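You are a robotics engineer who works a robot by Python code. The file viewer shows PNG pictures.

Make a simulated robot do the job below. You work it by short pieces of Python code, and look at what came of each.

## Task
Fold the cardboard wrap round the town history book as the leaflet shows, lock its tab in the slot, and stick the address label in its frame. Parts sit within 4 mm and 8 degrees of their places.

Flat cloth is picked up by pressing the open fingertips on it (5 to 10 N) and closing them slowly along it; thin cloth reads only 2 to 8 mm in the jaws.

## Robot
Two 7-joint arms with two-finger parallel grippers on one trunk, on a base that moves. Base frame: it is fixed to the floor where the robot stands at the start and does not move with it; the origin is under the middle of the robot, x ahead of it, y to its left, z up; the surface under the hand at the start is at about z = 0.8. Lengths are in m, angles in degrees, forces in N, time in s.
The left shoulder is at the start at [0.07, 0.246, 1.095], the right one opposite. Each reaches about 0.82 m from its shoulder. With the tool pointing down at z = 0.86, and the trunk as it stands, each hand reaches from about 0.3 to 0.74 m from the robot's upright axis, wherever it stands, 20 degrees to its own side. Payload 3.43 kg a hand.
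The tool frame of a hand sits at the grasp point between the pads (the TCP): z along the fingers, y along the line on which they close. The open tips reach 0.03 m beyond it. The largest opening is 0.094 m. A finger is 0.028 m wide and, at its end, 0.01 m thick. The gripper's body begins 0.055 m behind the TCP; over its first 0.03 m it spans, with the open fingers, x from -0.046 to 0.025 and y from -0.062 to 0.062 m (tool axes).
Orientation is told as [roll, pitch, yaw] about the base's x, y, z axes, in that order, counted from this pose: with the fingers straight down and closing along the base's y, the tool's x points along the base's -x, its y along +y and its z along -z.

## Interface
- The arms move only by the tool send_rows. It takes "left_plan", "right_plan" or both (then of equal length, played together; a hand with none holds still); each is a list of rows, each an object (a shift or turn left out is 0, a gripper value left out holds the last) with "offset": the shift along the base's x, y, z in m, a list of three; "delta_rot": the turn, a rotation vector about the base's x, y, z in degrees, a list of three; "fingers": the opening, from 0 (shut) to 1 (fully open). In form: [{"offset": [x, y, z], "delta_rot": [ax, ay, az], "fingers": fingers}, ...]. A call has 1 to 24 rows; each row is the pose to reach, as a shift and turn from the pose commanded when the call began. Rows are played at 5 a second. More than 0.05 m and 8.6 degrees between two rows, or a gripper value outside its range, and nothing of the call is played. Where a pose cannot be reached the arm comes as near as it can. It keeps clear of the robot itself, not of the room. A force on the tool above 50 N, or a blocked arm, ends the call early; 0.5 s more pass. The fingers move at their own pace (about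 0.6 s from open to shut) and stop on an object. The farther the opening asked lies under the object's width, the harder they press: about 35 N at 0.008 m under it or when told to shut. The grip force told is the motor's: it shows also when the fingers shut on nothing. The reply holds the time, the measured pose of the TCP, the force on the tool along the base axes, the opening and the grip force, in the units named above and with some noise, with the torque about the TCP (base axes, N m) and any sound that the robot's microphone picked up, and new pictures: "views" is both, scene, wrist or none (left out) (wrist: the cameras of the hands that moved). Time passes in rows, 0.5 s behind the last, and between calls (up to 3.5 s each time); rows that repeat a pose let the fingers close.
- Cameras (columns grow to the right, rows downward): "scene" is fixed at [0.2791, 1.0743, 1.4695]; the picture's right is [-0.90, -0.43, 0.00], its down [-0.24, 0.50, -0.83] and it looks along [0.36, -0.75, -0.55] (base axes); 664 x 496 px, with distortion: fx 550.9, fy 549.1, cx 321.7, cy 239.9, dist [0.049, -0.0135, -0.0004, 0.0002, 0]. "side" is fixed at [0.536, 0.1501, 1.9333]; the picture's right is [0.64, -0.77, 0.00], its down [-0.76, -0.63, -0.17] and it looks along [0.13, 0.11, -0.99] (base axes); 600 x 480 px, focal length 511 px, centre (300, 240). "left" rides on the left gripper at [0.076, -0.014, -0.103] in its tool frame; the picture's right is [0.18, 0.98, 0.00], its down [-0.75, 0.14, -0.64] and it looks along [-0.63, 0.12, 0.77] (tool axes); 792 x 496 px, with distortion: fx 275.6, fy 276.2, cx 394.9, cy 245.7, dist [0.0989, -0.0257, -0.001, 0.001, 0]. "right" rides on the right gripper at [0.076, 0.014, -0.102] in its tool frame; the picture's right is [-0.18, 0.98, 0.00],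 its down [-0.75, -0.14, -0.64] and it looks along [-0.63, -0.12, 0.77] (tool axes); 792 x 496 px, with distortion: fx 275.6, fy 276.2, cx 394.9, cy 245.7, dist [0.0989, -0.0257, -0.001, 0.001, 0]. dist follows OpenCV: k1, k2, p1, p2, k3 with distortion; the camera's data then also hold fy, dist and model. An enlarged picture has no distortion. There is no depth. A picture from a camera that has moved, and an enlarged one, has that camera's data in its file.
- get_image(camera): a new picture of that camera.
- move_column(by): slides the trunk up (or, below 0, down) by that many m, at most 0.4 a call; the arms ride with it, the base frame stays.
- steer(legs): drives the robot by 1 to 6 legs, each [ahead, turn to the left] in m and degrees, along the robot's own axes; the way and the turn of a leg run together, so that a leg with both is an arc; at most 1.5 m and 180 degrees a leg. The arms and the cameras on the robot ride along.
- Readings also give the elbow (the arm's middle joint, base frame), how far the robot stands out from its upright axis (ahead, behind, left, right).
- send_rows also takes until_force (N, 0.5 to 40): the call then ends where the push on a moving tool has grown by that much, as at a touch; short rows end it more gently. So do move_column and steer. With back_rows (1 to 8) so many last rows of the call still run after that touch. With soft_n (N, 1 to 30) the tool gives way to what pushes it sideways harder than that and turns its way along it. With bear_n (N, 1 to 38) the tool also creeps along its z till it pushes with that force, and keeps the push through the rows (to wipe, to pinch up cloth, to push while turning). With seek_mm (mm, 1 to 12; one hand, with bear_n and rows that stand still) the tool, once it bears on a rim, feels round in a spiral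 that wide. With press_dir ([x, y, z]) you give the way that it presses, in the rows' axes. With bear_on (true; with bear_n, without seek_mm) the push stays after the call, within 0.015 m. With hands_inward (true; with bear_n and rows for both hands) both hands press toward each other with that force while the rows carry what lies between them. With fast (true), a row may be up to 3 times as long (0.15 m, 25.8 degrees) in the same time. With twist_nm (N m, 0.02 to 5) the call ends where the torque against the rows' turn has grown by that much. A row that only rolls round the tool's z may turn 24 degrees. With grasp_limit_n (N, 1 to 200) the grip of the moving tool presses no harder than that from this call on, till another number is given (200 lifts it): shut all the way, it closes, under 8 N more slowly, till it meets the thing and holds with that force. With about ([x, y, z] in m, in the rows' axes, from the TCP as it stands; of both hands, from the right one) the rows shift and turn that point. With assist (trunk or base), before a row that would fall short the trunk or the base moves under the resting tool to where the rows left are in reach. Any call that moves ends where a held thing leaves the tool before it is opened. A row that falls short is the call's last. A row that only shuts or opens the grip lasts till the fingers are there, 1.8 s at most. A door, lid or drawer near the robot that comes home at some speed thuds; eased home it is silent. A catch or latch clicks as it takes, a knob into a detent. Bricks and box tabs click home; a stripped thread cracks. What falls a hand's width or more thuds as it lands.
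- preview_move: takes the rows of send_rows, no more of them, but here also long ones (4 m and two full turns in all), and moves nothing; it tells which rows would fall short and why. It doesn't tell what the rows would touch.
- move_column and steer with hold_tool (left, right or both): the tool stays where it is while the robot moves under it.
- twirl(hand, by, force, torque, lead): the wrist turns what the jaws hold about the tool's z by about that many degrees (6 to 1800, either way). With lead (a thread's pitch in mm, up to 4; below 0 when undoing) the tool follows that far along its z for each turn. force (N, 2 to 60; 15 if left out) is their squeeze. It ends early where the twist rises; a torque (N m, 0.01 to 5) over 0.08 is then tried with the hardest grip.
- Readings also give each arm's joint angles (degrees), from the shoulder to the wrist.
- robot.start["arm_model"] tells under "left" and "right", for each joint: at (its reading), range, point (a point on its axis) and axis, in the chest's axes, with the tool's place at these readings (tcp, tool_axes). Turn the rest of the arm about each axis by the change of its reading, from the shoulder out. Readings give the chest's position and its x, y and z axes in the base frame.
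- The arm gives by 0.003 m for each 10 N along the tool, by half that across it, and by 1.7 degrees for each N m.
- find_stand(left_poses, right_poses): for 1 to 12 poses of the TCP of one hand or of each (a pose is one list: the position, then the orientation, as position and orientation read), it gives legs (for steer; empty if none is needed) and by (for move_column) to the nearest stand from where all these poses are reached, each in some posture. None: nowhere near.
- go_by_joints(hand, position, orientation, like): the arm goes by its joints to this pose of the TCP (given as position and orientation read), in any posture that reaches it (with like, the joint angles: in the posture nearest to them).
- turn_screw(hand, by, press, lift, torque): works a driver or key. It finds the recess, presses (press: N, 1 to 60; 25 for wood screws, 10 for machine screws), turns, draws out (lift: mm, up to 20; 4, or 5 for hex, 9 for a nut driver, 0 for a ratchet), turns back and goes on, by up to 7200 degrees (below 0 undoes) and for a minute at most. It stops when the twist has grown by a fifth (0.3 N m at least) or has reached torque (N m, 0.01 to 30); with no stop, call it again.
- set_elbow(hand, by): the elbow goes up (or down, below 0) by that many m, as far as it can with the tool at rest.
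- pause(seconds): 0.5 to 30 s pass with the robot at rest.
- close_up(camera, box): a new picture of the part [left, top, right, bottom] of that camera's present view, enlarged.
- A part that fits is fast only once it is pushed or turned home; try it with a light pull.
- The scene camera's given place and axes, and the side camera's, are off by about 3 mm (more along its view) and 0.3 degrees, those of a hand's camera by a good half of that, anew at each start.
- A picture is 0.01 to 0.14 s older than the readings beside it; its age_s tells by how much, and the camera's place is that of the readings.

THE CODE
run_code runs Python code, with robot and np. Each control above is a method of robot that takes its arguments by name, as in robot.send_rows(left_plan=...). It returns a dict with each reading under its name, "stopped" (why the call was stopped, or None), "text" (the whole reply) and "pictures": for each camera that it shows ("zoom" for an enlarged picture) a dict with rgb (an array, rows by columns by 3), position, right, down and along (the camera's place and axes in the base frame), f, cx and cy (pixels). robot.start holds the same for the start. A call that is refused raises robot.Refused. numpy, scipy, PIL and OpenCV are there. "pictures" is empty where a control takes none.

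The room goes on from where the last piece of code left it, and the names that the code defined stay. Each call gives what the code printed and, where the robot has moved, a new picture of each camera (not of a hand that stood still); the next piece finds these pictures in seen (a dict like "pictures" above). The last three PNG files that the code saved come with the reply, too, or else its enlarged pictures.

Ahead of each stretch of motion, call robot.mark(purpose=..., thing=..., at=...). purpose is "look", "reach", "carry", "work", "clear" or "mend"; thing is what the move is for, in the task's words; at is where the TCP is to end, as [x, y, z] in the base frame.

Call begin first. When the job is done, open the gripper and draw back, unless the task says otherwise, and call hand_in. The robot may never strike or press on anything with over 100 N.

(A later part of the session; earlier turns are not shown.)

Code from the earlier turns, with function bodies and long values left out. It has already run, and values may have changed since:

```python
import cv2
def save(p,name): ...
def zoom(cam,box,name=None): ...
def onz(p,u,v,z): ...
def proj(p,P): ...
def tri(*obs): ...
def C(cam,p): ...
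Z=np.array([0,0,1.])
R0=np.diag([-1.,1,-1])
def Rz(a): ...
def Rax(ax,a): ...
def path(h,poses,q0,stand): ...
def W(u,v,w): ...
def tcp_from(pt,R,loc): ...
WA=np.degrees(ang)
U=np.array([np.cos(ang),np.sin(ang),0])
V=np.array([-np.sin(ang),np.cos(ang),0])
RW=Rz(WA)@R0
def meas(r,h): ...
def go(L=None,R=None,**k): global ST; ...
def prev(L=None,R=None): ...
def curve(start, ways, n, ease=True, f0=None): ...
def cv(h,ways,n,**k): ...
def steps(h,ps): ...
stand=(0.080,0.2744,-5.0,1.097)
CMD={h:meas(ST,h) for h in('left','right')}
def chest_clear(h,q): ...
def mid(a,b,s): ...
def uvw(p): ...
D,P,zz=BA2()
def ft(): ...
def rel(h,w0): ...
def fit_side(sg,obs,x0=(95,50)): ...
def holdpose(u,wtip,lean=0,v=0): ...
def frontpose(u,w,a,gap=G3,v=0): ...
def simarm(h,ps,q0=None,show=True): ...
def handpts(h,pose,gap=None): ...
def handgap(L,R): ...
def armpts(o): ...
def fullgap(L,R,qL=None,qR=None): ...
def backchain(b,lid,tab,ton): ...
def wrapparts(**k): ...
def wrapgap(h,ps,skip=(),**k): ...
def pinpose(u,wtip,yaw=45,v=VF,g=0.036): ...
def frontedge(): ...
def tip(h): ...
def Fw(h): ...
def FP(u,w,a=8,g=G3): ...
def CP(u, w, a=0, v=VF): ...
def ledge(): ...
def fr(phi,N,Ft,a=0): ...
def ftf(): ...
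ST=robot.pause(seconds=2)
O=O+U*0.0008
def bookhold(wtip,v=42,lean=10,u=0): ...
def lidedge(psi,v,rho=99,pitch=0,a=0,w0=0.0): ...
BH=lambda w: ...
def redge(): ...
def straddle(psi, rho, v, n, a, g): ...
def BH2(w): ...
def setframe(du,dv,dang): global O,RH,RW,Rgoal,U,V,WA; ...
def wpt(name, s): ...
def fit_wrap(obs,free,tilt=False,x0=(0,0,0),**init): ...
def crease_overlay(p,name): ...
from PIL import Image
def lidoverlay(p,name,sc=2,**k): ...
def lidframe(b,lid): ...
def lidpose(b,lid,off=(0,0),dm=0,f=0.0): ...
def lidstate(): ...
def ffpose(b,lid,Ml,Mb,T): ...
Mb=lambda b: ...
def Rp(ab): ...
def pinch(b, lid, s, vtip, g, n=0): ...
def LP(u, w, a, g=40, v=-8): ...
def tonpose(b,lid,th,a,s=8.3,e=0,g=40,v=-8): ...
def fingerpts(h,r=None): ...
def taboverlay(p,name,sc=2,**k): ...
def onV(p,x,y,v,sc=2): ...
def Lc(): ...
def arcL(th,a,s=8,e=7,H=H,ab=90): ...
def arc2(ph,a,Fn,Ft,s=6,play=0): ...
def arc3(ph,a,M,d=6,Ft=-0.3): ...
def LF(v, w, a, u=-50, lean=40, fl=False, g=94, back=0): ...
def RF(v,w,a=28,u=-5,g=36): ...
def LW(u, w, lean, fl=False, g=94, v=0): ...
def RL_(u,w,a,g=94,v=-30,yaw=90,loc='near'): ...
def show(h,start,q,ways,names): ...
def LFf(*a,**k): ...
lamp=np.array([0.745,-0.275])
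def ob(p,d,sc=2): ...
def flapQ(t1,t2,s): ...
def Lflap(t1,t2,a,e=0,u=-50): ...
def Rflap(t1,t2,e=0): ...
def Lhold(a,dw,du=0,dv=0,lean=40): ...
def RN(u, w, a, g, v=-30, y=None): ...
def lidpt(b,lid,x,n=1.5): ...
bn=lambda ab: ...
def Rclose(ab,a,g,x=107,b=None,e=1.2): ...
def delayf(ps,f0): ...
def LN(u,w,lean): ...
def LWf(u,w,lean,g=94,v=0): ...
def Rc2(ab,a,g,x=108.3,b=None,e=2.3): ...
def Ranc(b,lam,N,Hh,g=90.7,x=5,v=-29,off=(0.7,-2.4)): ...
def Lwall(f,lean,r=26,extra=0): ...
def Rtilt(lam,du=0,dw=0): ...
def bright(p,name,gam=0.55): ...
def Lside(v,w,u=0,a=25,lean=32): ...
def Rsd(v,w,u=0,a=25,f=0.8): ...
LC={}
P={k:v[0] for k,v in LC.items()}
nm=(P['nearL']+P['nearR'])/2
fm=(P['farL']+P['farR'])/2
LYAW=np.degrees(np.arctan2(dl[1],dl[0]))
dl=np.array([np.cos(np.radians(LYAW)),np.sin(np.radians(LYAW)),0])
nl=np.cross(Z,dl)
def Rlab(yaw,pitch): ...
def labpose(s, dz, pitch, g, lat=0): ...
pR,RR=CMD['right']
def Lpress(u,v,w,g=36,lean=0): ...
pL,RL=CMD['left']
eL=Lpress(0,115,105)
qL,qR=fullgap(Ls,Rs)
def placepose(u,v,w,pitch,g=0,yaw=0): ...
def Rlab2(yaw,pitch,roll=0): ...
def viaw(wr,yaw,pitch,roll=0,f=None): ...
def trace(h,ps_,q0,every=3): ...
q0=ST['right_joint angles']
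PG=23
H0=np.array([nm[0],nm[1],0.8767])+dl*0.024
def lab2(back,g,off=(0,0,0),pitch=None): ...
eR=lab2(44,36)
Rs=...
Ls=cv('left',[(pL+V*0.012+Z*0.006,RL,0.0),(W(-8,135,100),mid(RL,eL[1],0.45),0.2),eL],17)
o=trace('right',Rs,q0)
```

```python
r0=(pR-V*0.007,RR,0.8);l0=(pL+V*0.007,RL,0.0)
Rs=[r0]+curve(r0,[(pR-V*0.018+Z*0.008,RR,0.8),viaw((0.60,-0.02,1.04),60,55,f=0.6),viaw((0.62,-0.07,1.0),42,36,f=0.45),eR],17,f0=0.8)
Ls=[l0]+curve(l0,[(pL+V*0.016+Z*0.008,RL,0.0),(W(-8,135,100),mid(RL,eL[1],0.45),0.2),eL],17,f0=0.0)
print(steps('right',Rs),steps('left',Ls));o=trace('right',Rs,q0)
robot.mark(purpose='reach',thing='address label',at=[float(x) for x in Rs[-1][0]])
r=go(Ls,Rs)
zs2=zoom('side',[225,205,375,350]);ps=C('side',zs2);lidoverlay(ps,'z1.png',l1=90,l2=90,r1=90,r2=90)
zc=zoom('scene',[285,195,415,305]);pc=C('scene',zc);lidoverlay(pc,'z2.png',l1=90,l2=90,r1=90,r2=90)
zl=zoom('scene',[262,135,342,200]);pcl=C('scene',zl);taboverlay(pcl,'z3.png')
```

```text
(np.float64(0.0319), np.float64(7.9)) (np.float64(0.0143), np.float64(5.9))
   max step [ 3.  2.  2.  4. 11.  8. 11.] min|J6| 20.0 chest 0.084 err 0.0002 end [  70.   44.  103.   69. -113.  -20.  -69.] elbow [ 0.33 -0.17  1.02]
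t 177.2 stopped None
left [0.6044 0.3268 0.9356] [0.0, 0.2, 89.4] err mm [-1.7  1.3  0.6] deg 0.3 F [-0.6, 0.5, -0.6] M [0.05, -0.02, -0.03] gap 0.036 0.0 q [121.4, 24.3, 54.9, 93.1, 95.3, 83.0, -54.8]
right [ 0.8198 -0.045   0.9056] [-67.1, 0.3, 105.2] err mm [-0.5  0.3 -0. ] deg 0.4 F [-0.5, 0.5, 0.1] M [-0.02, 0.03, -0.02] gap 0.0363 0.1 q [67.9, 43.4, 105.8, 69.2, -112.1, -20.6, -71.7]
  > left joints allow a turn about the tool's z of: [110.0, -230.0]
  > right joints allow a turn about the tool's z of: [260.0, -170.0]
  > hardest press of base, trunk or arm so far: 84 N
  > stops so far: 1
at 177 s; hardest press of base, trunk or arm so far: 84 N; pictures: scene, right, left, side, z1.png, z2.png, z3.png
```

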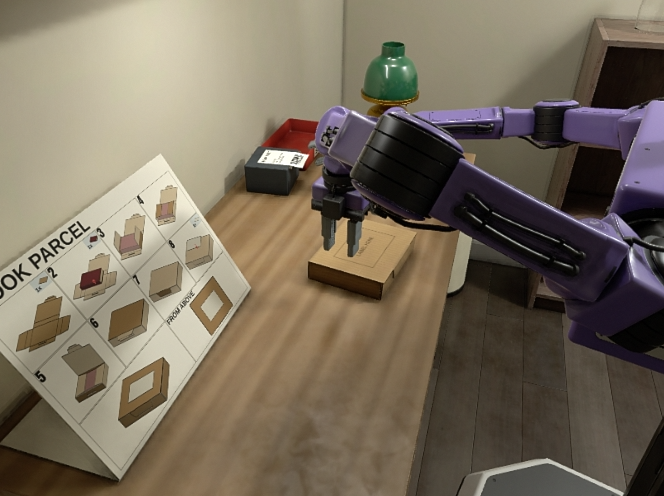

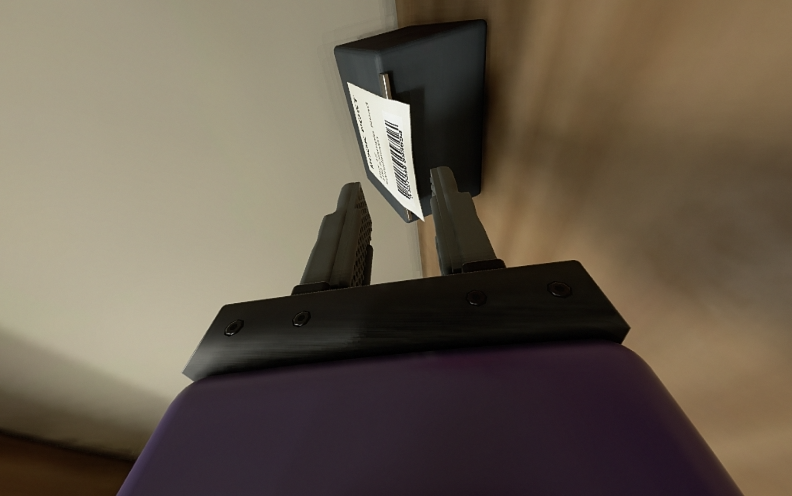

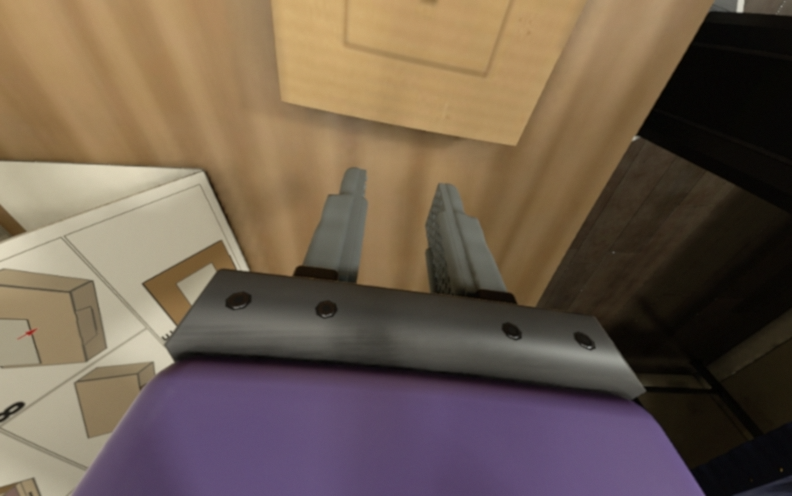

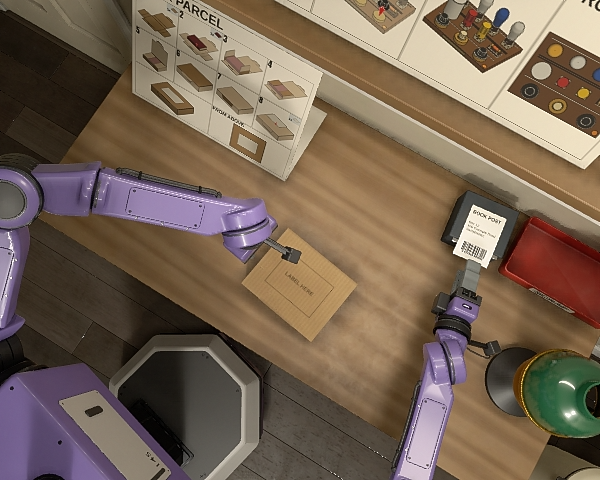

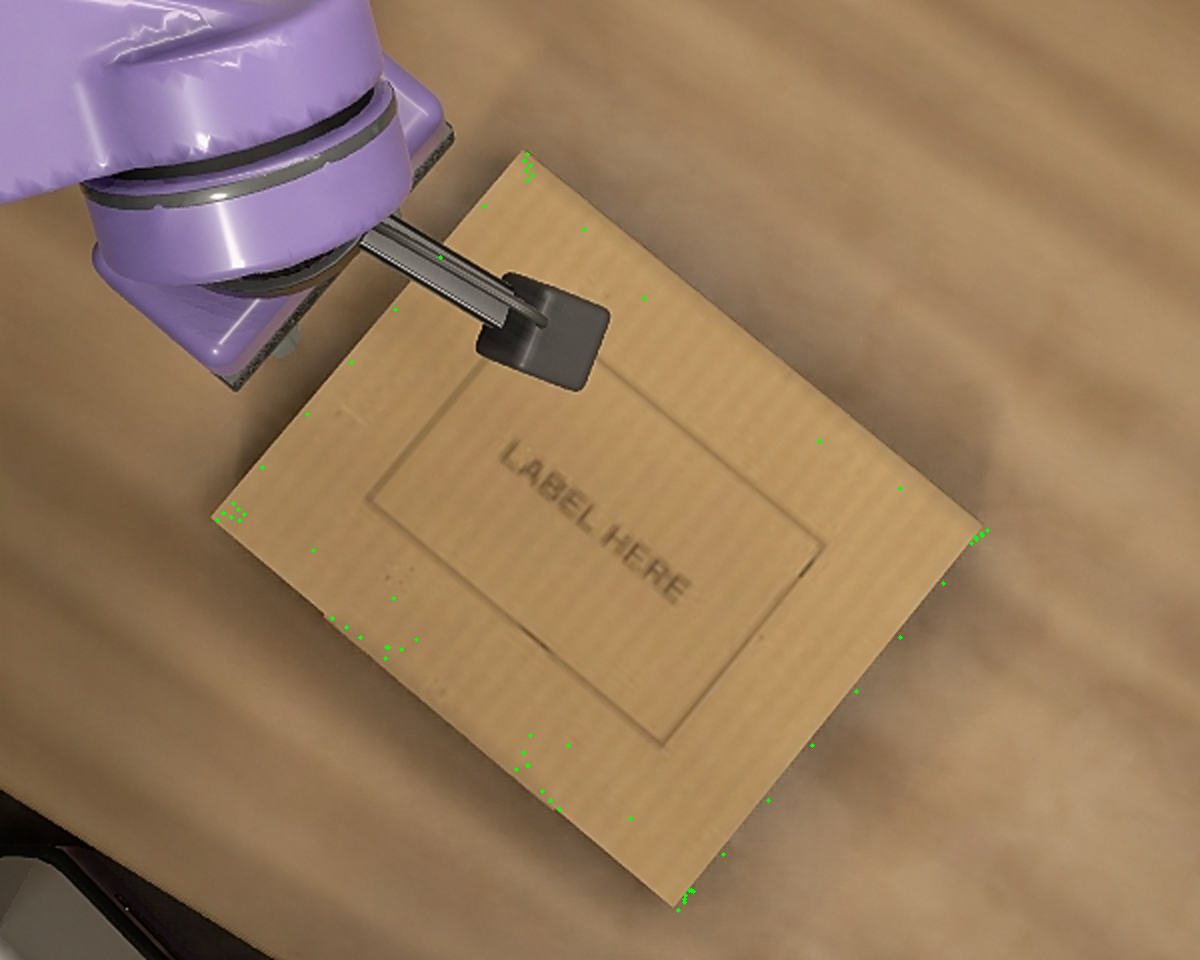

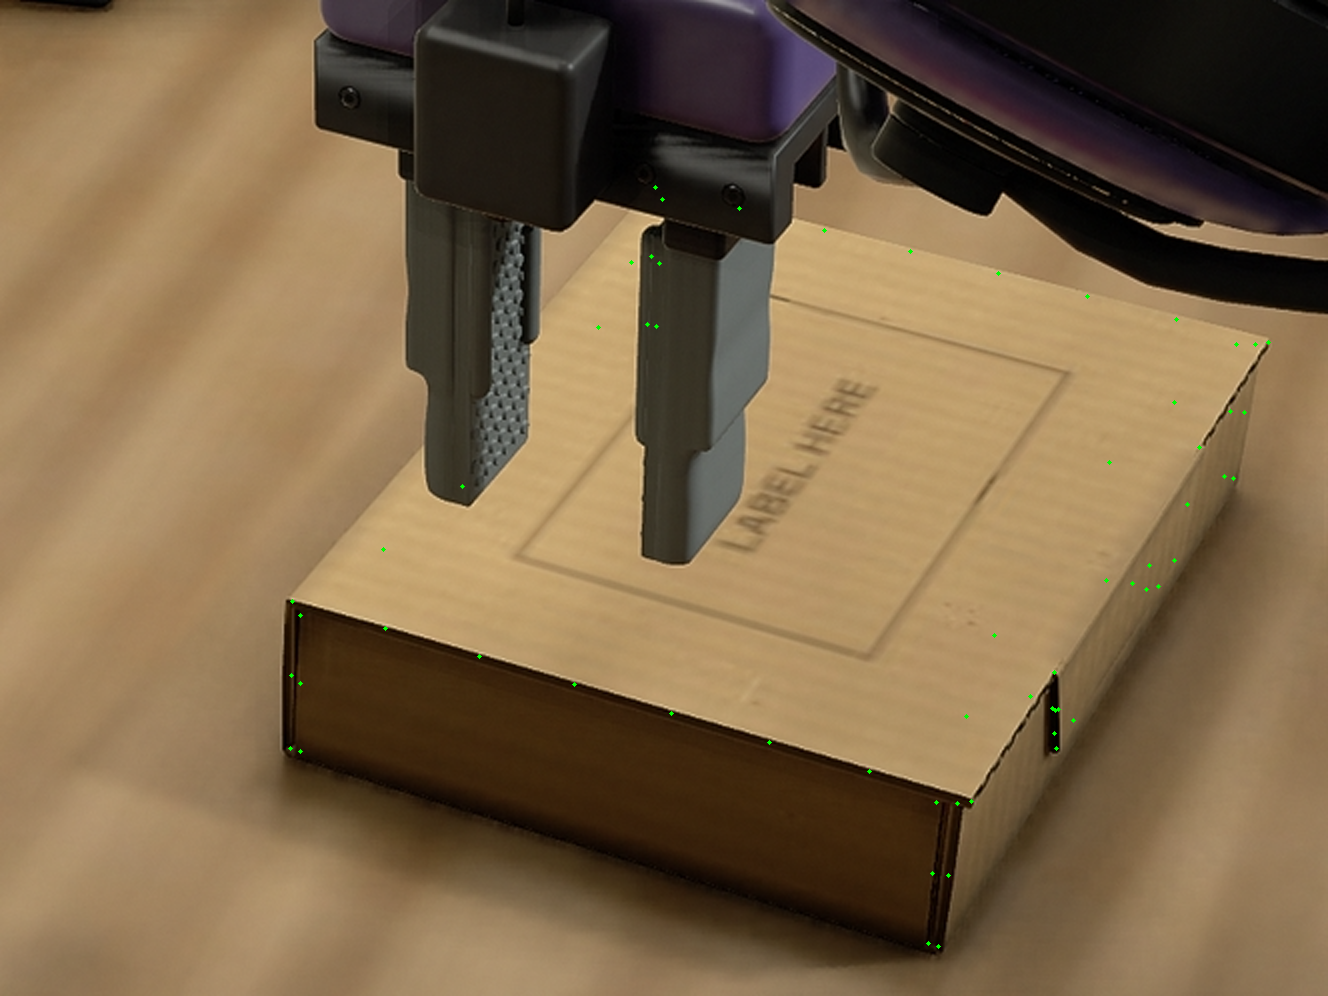

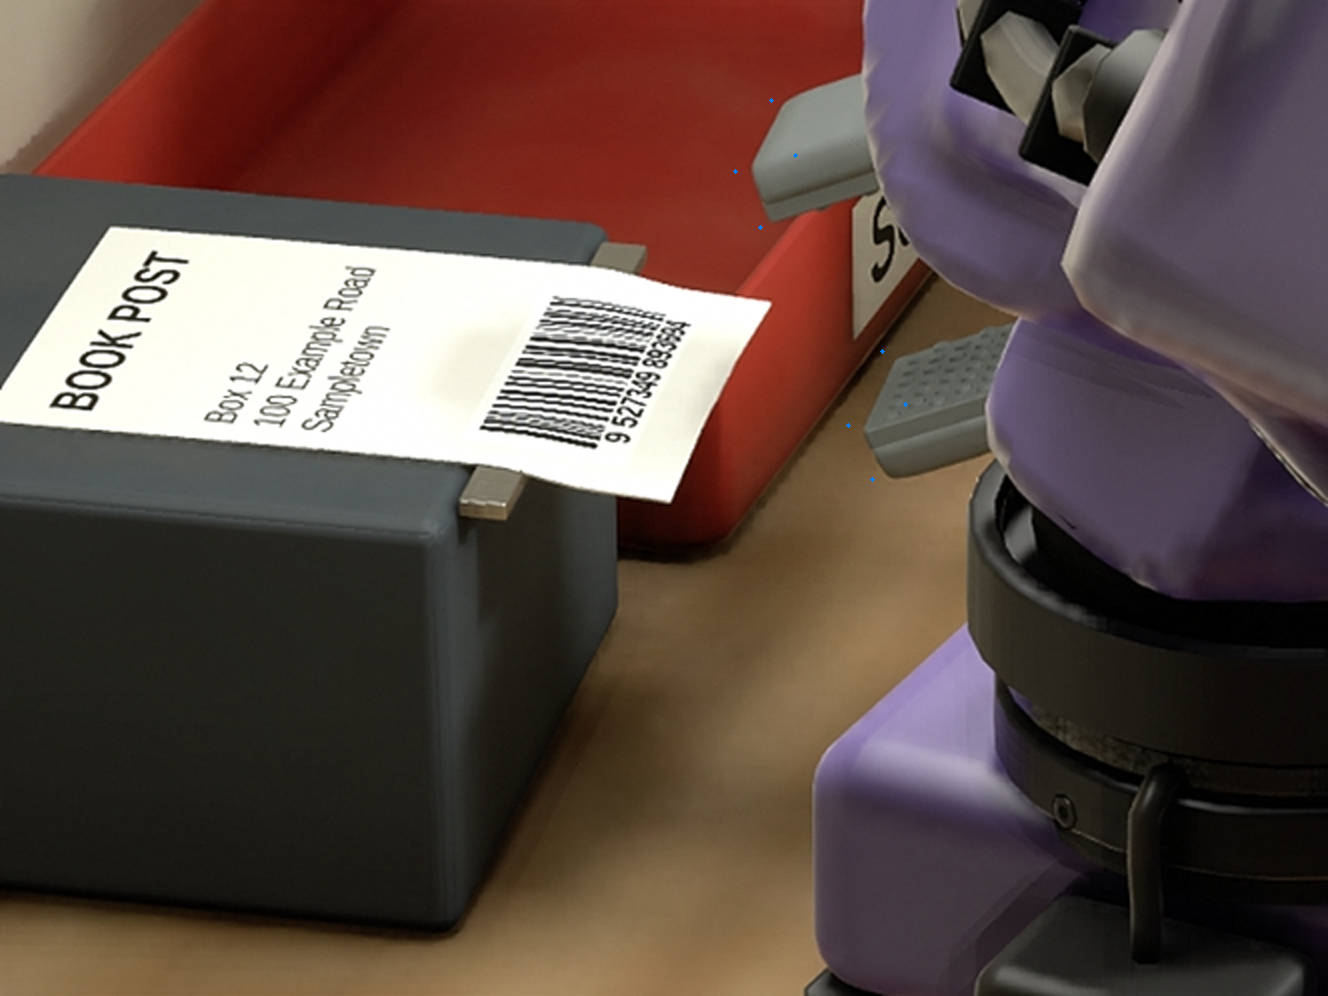

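```python
zr=zoom('right',[320,60,480,240]);prr=C('right',zr)
im=cv2.resize(zr['rgb'],None,fx=2,fy=2,interpolation=cv2.INTER_CUBIC)
for pts,col in(([P[k] for k in('farL','farR','nearL','nearR','barL1','barR1')],(0,255,0)),(sum(fingerpts('right'),[]),(0,128,255))):
    for q in proj(prr,np.array(pts)): cv2.circle(im,(int(q[0]*2+.5),int(q[1]*2+.5)),3,col,-1)
Image.fromarray(im).save('z1.png')
pm,Rm=meas(ST,'right')
for k in('nearL','nearR','barL1','barR1'): print(k,np.round(Rm.T@(P[k]-pm)*1000,1))
zs=zoom('side',[435,215,515,300],'z2.png')
```

```text
nearL [-37.3  12.8  54. ]
nearR [38.2 12.8 53.4]
barL1 [-48.9   0.5  75. ]
barR1 [50.6  1.1 74.8]
at 177 s; hardest press of base, trunk or arm so far: 84 N; pictures: z1.png, z2.png
```

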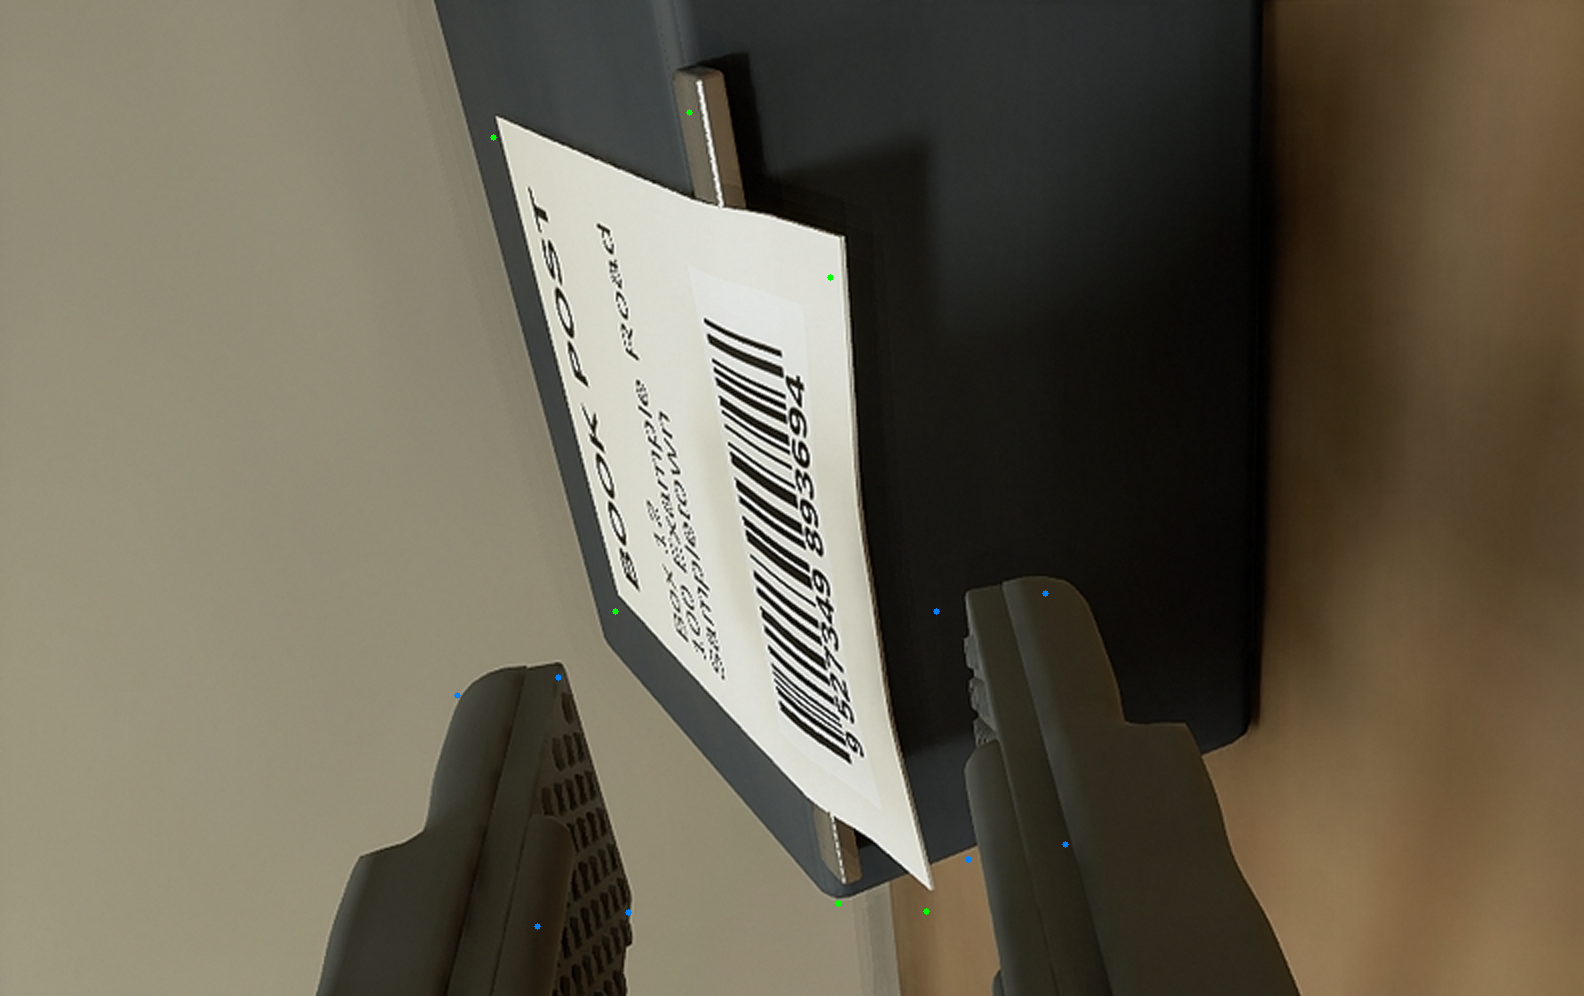

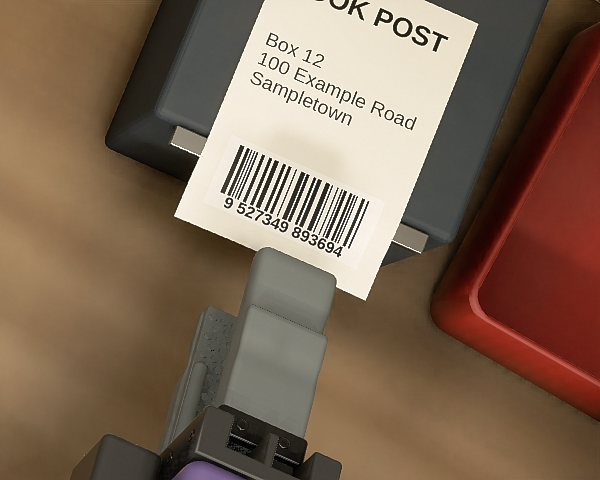

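```python
Rs=[lab2(b,g) for b,g in((36,36),(25,36),(14,36),(7,36),(3.8,36),(3.5,30),(3.5,18),(3.5,6),(3.5,0))]
robot.mark(purpose='reach',thing='address label',at=[float(x) for x in Rs[-1][0]])
r=go(R=Rs)
zr=zoom('right',[300,70,500,270],'z1.png');zl=zoom('scene',[250,135,330,200],'z2.png');zs=zoom('side',[435,195,515,290],'z3.png')
```

```text
t 180.4 stopped None
left [0.6049 0.3263 0.9355] [0.1, 0.2, 89.4] err mm [-1.2  0.8  0.5] deg 0.3 F [-0.1, 0.7, -0.4] M [0.03, 0.02, -0.02] gap 0.036 0.1 q [121.4, 24.3, 54.9, 93.1, 95.3, 83.0, -54.8]
right [ 0.856  -0.038   0.8885] [-67.1, -0.2, 105.2] err mm [-0.3 -2.3 -1.3] deg 0.4 F [3.0, -1.4, 0.0] M [0.15, 0.01, 0.16] gap 0.0003 34.7 q [70.7, 33.7, 102.5, 53.3, -93.9, -16.9, -91.6]
  > right joints allow a turn about the tool's z of: [270.0, -80.0]
  > hardest press of base, trunk or arm so far: 84 N
  > stops so far: 1
at 180 s; hardest press of base, trunk or arm so far: 84 N; pictures: scene, right, side, z1.png, z2.png, z3.png
```

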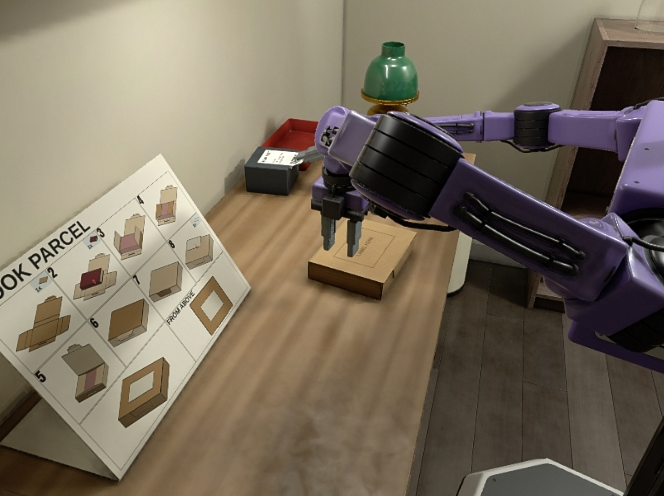

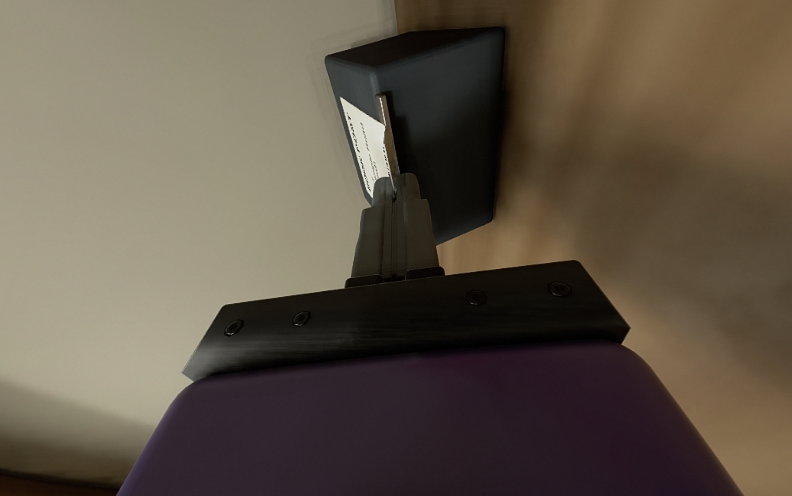

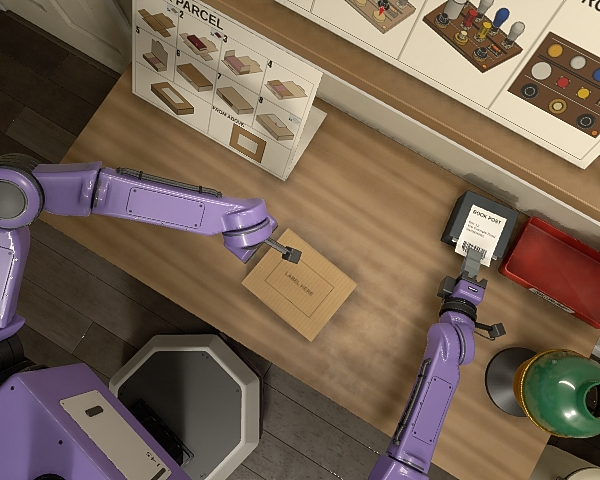

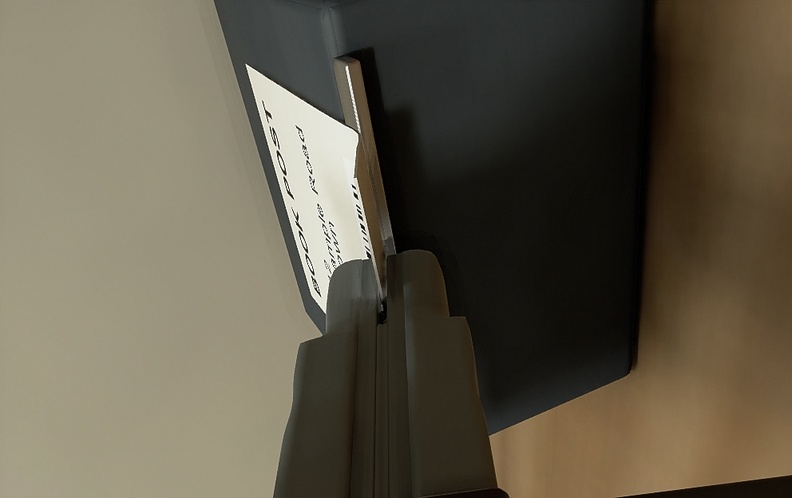

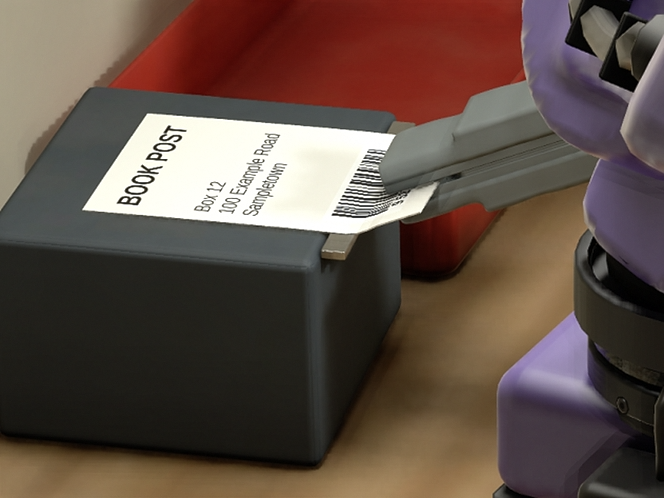

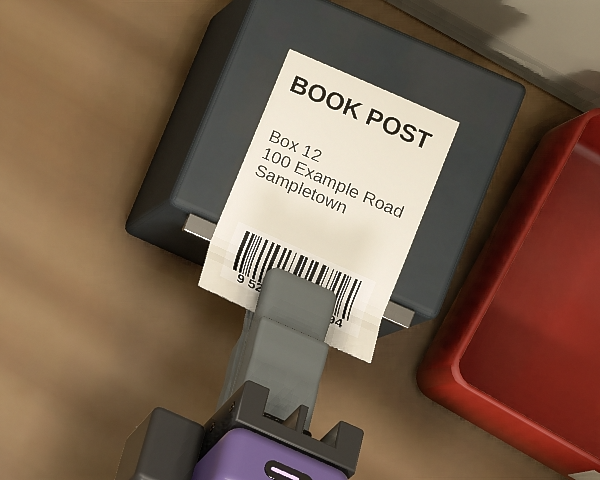

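```python
def peel(l,pitch,ph=45):
    d=dl*l*(1-np.cos(np.radians(ph)))+Z*l*np.sin(np.radians(ph));R_=Rlab(LYAW,pitch)
    return (tcp_from(H0-Rlab(LYAW,PG)[:,2]*0.0035+d/1000,R_,[0,0,0.03]),R_,0.0)
Rs=[peel(l,p) for l,p in((5,23),(12,24),(19,25),(26,26),(33,27),(40,28),(47,28.5),(54,29))]
o=trace('right',Rs,ST['right_joint angles'])
robot.mark(purpose='carry',thing='address label',at=[float(x) for x in Rs[-1][0]])
r=go(R=Rs,until_force=8)
zr=zoom('right',[280,50,520,270],'z1.png');zl=zoom('scene',[240,115,330,200],'z2.png');zs=zoom('side',[435,185,525,285],'z3.png')
```

```text
max step [1. 1. 1. 1. 3. 2. 3.] min|J6| 17.0 chest 0.073 err 0.0002 end [ 77.  29. 103.  47. -89. -31. -89.] elbow [ 0.38 -0.11  1.05]
t 182.8 stopped None
left [0.6047 0.3263 0.9351] [0.0, 0.2, 89.4] err mm [-1.4  0.8  0.1] deg 0.3 F [-0.2, -0.1, 0.1] M [0.02, 0.02, 0.01] gap 0.036 0.1 q [121.4, 24.3, 54.9, 93.1, 95.3, 83.0, -54.8]
right [ 0.8729 -0.0328  0.9292] [-61.4, 0.0, 105.1] err mm [-0.  -1.5 -1.6] deg 0.5 F [-0.5, -0.4, 0.0] M [0.01, 0.02, -0.04] gap 0.0003 35.0 q [77.6, 28.8, 102.0, 46.1, -87.0, -29.7, -90.9]
  > right joints allow a turn about the tool's z of: [260.0, -80.0]
  > hardest press of base, trunk or arm so far: 84 N
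  > stops so far: 1
at 183 s; hardest press of base, trunk or arm so far: 84 N; pictures: scene, right, side, z1.png, z2.png, z3.png
```

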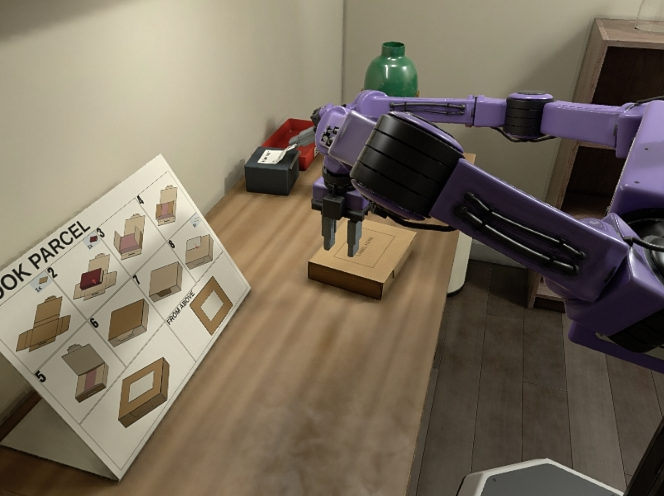

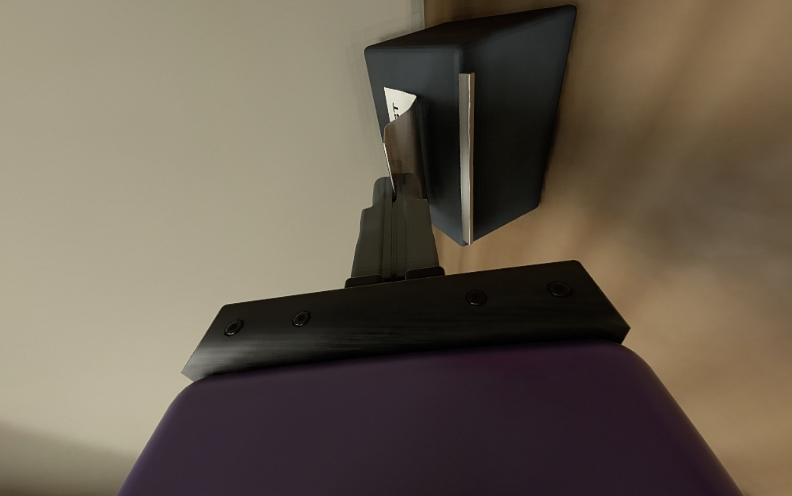

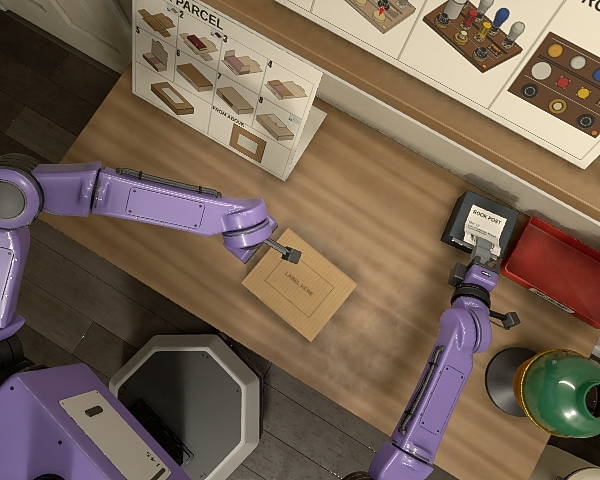

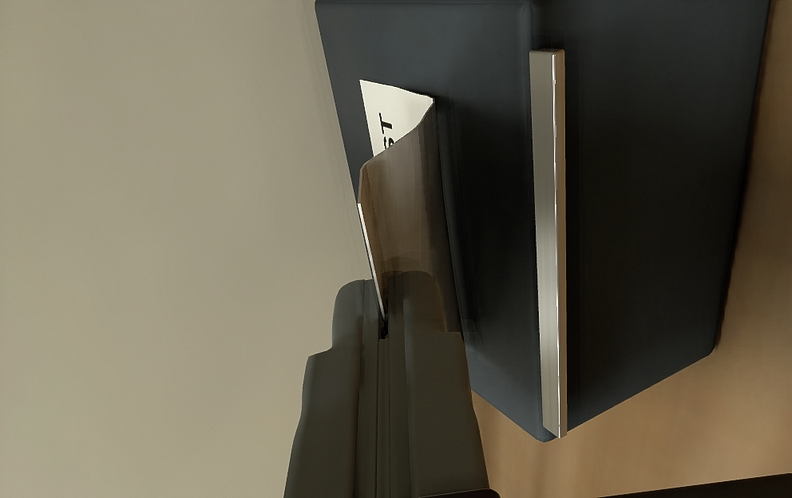

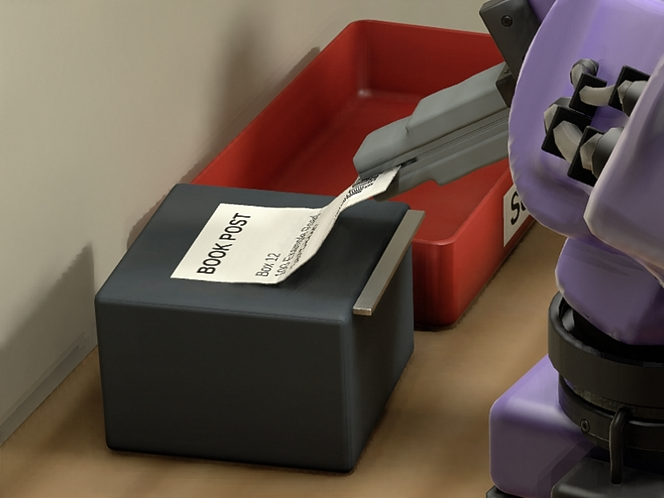

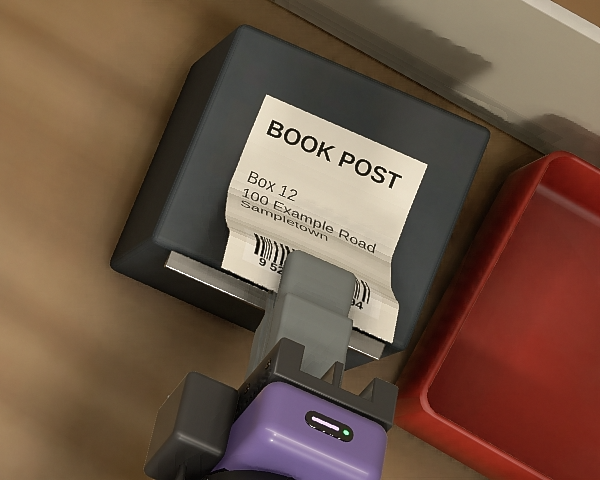

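```python
Rs=[peel(l,p) for l,p in((62,29.5),(71,30),(80,30),(89,30),(98,30))]
e=Rs[-1]
Rs+=[(e[0]+Z*z/1000+dl*d/1000+nl*n/1000,e[1],0.0) for z,d,n in((8,1.5,0),(18,0,1),(28,-4,4),(36,-9,8),(40,-12,11))]
o=trace('right',Rs,ST['right_joint angles'])
robot.mark(purpose='carry',thing='address label',at=[float(x) for x in Rs[-1][0]])
r=go(R=Rs)
zr=zoom('right',[280,50,560,290],'z1.png');zl=zoom('scene',[240,90,340,190],'z2.png');zs=zoom('side',[435,175,535,285],'z3.png')
```

```text
max step [1. 2. 1. 4. 2. 2. 4.] min|J6| 30.0 chest 0.069 err 0.0002 end [ 85.  30. 100.  50. -88. -39. -80.] elbow [ 0.38 -0.12  1.08]
t 185.3 stopped None
left [0.6048 0.3264 0.935 ] [0.0, 0.2, 89.4] err mm [-1.3  0.9  0. ] deg 0.3 F [0.1, -0.2, 0.2] M [0.01, 0.01, 0.01] gap 0.036 0.0 q [121.3, 24.3, 54.9, 93.2, 95.2, 82.8, -54.6]
right [ 0.8719 -0.0208  1.0008] [-60.3, 0.1, 105.1] err mm [ 0.7 -0.4 -1.6] deg 0.4 F [-0.2, -0.3, 0.2] M [-0.02, -0.01, 0.0] gap 0.0003 34.8 q [83.9, 29.8, 102.8, 50.1, -89.2, -39.3, -81.2]
  > right joints allow a turn about the tool's z of: [250.0, -90.0]
  > hardest press of base, trunk or arm so far: 84 N
  > stops so far: 1
at 185 s; hardest press of base, trunk or arm so far: 84 N; pictures: scene, right, side, z1.png, z2.png, z3.png
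```

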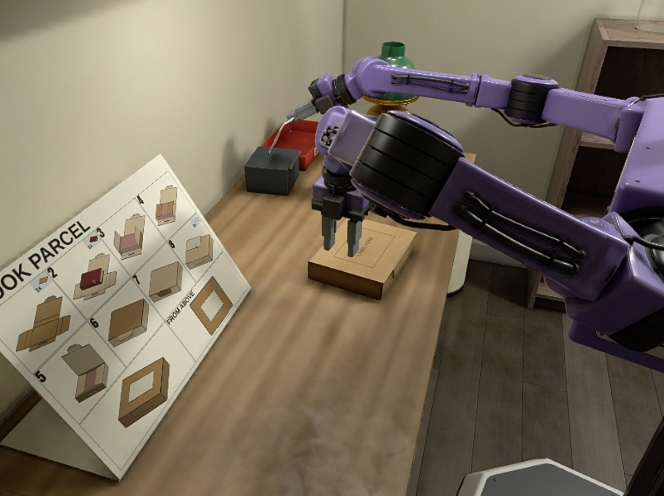

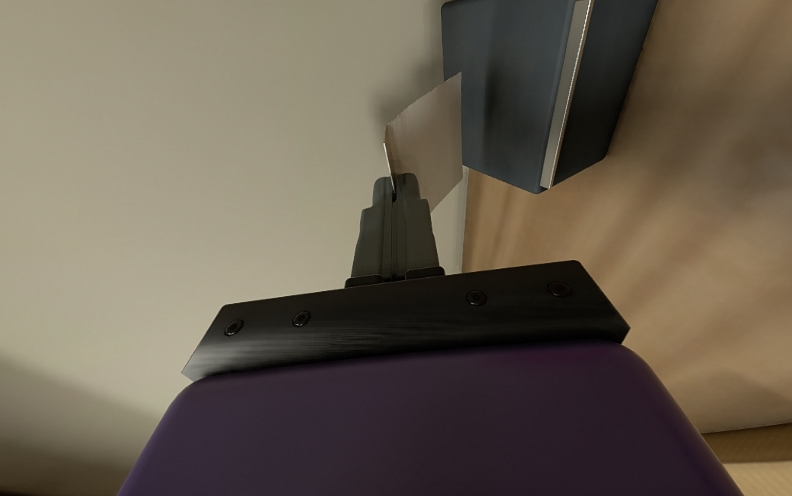

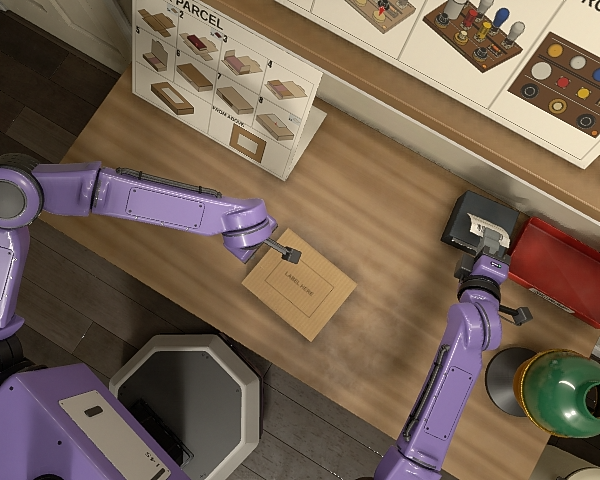

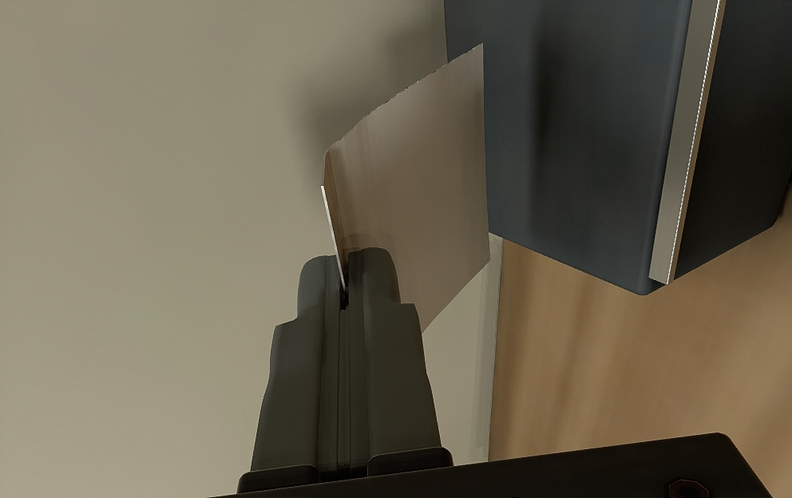

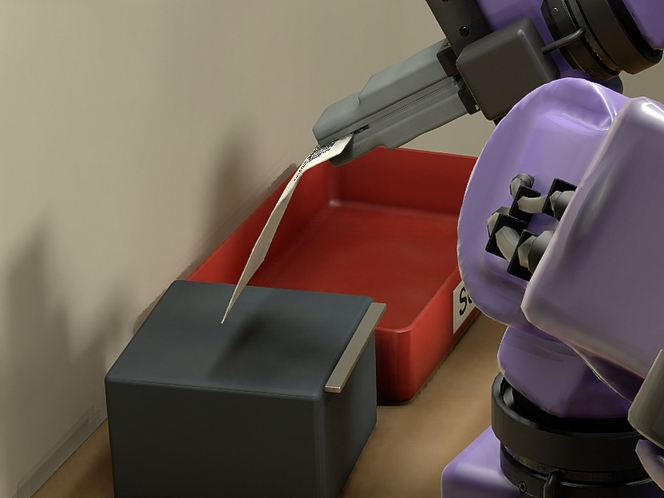

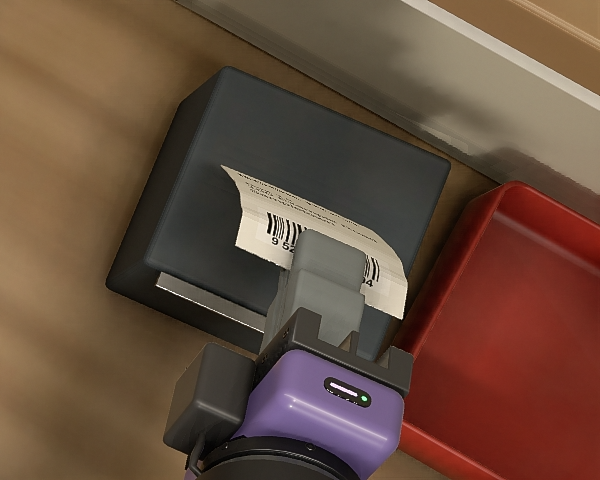

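```python
import inspect
ps=zoom('side',[245,225,355,335],'a.png')
pc=zoom('scene',[290,205,410,295],'b.png')
s0=robot.get_image(camera='scene')['pictures']['scene']; save(s0,'c.png')
print(ps['rgb'].shape,pc['rgb'].shape)
print(D)
```

```text
(480, 600, 3) (498, 664, 3)
{'side': array([-0.001 ,  0.0007, -0.0001,  0.0005, -0.0027,  0.005 ]), 'scene': array([-0.0019,  0.0008, -0.0051,  0.0011, -0.0027, -0.0039]), 'left': array([-0.0006,  0.0018, -0.0014, -0.0021, -0.001 ,  0.0043]), 'right': array([-0.0015,  0.0005, -0.0071, -0.0003, -0.0019,  0.0007])}
at 185 s; hardest press of base, trunk or arm so far: 84 N; pictures: a.png, b.png, c.png
```

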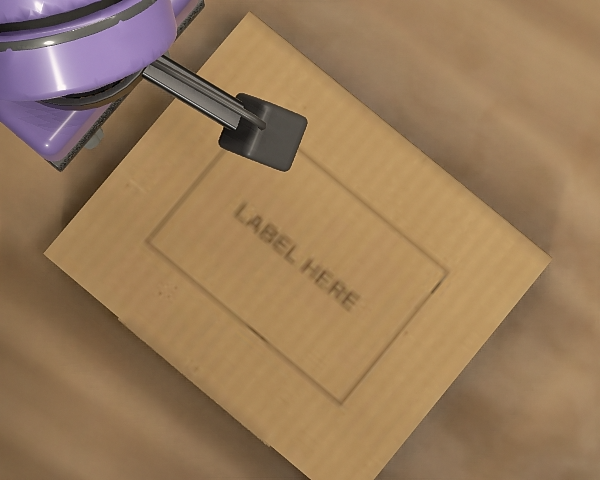

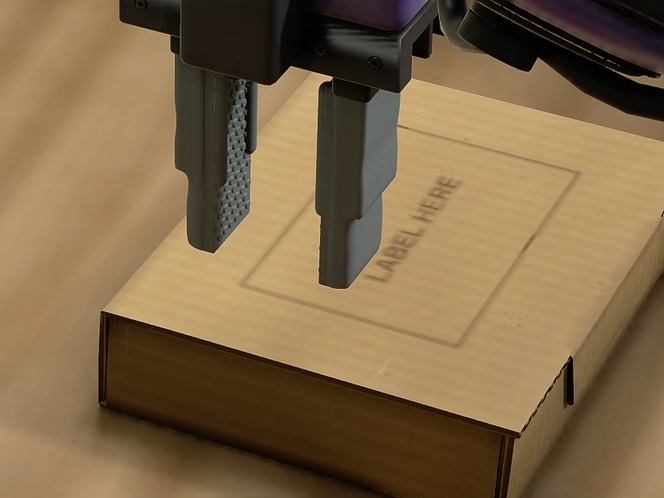

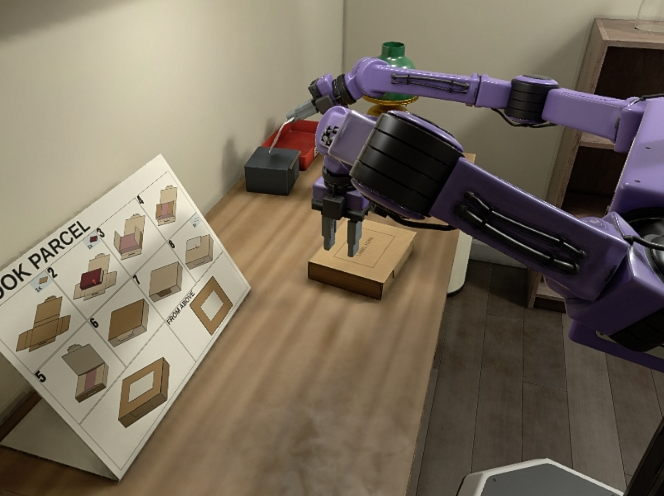

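```python
cs=C('side',ps);cc=C('scene',pc)
for nm,a,b in (('FL',(146,241),(460,346)),('FR',(341,404),(580,172))):
    X,res=tri((cs,*a),(cc,*b));print(nm,uvw(X),res)
for a in ((146,241),(341,404),(449,272)): print('side',uvw(onz(cs,*a,0.8432)))
for a in ((241,285),(460,346),(580,172)): print('scene',uvw(onz(cc,*a,0.8432)))
print('lid corners')
for a in ((44,254),(249,12),(551,260)): print('side',uvw(onz(cs,*a,0.8432)))
for a in ((102,312),(520,433)): print('scene',uvw(onz(cc,*a,0.8432)))
# rectify the side picture on the lid plane
import cv2
def rect(p,w,ur=(-100,100),vr=(-110,110),sc=4):
    us=np.arange(ur[1],ur[0],-1/sc);vs=np.arange(vr[1],vr[0],-1/sc)
    UU,VV=np.meshgrid(us,vs,indexing='ij')
    P=O+(UU[...,None]*U+VV[...,None]*V+w*Z)/1000
    xy=proj(p,P.reshape(-1,3)).reshape(UU.shape+(2,)).astype(np.float32)
    return cv2.remap(p['rgb'],xy[...,0],xy[...,1],cv2.INTER_CUBIC),us,vs
im,us,vs=rect(cs,43.2);Image.fromarray(im).save('a.png')
im2,us,vs=rect(cc,43.2);Image.fromarray(im2).save('b.png')
pl=zoom('scene',[235,80,335,180],'c.png')
```

```text
FL [-45.4  63.2  44.4] [0.0007, 0.0007]
FR [-44.9 -60.3  43.8] [0.0003, 0.0003]
side [-44.7  63.6  43.2]
side [-44.5 -60.2  43.2]
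side [ 38.3 -60.2  43.2]
scene [38.2 62.3 43.2]
scene [-45.5  61.5  43.2]
scene [-44.9 -61.2  43.2]
lid corners
side [-81.4  97.9  43.2]
side [75.1 98.1 43.2]
side [ 74.7 -94.8  43.2]
scene [75.  98.9 43.2]
scene [-81.6  98.   43.2]
at 185 s; hardest press of base, trunk or arm so far: 84 N; pictures: a.png, b.png, c.png
```

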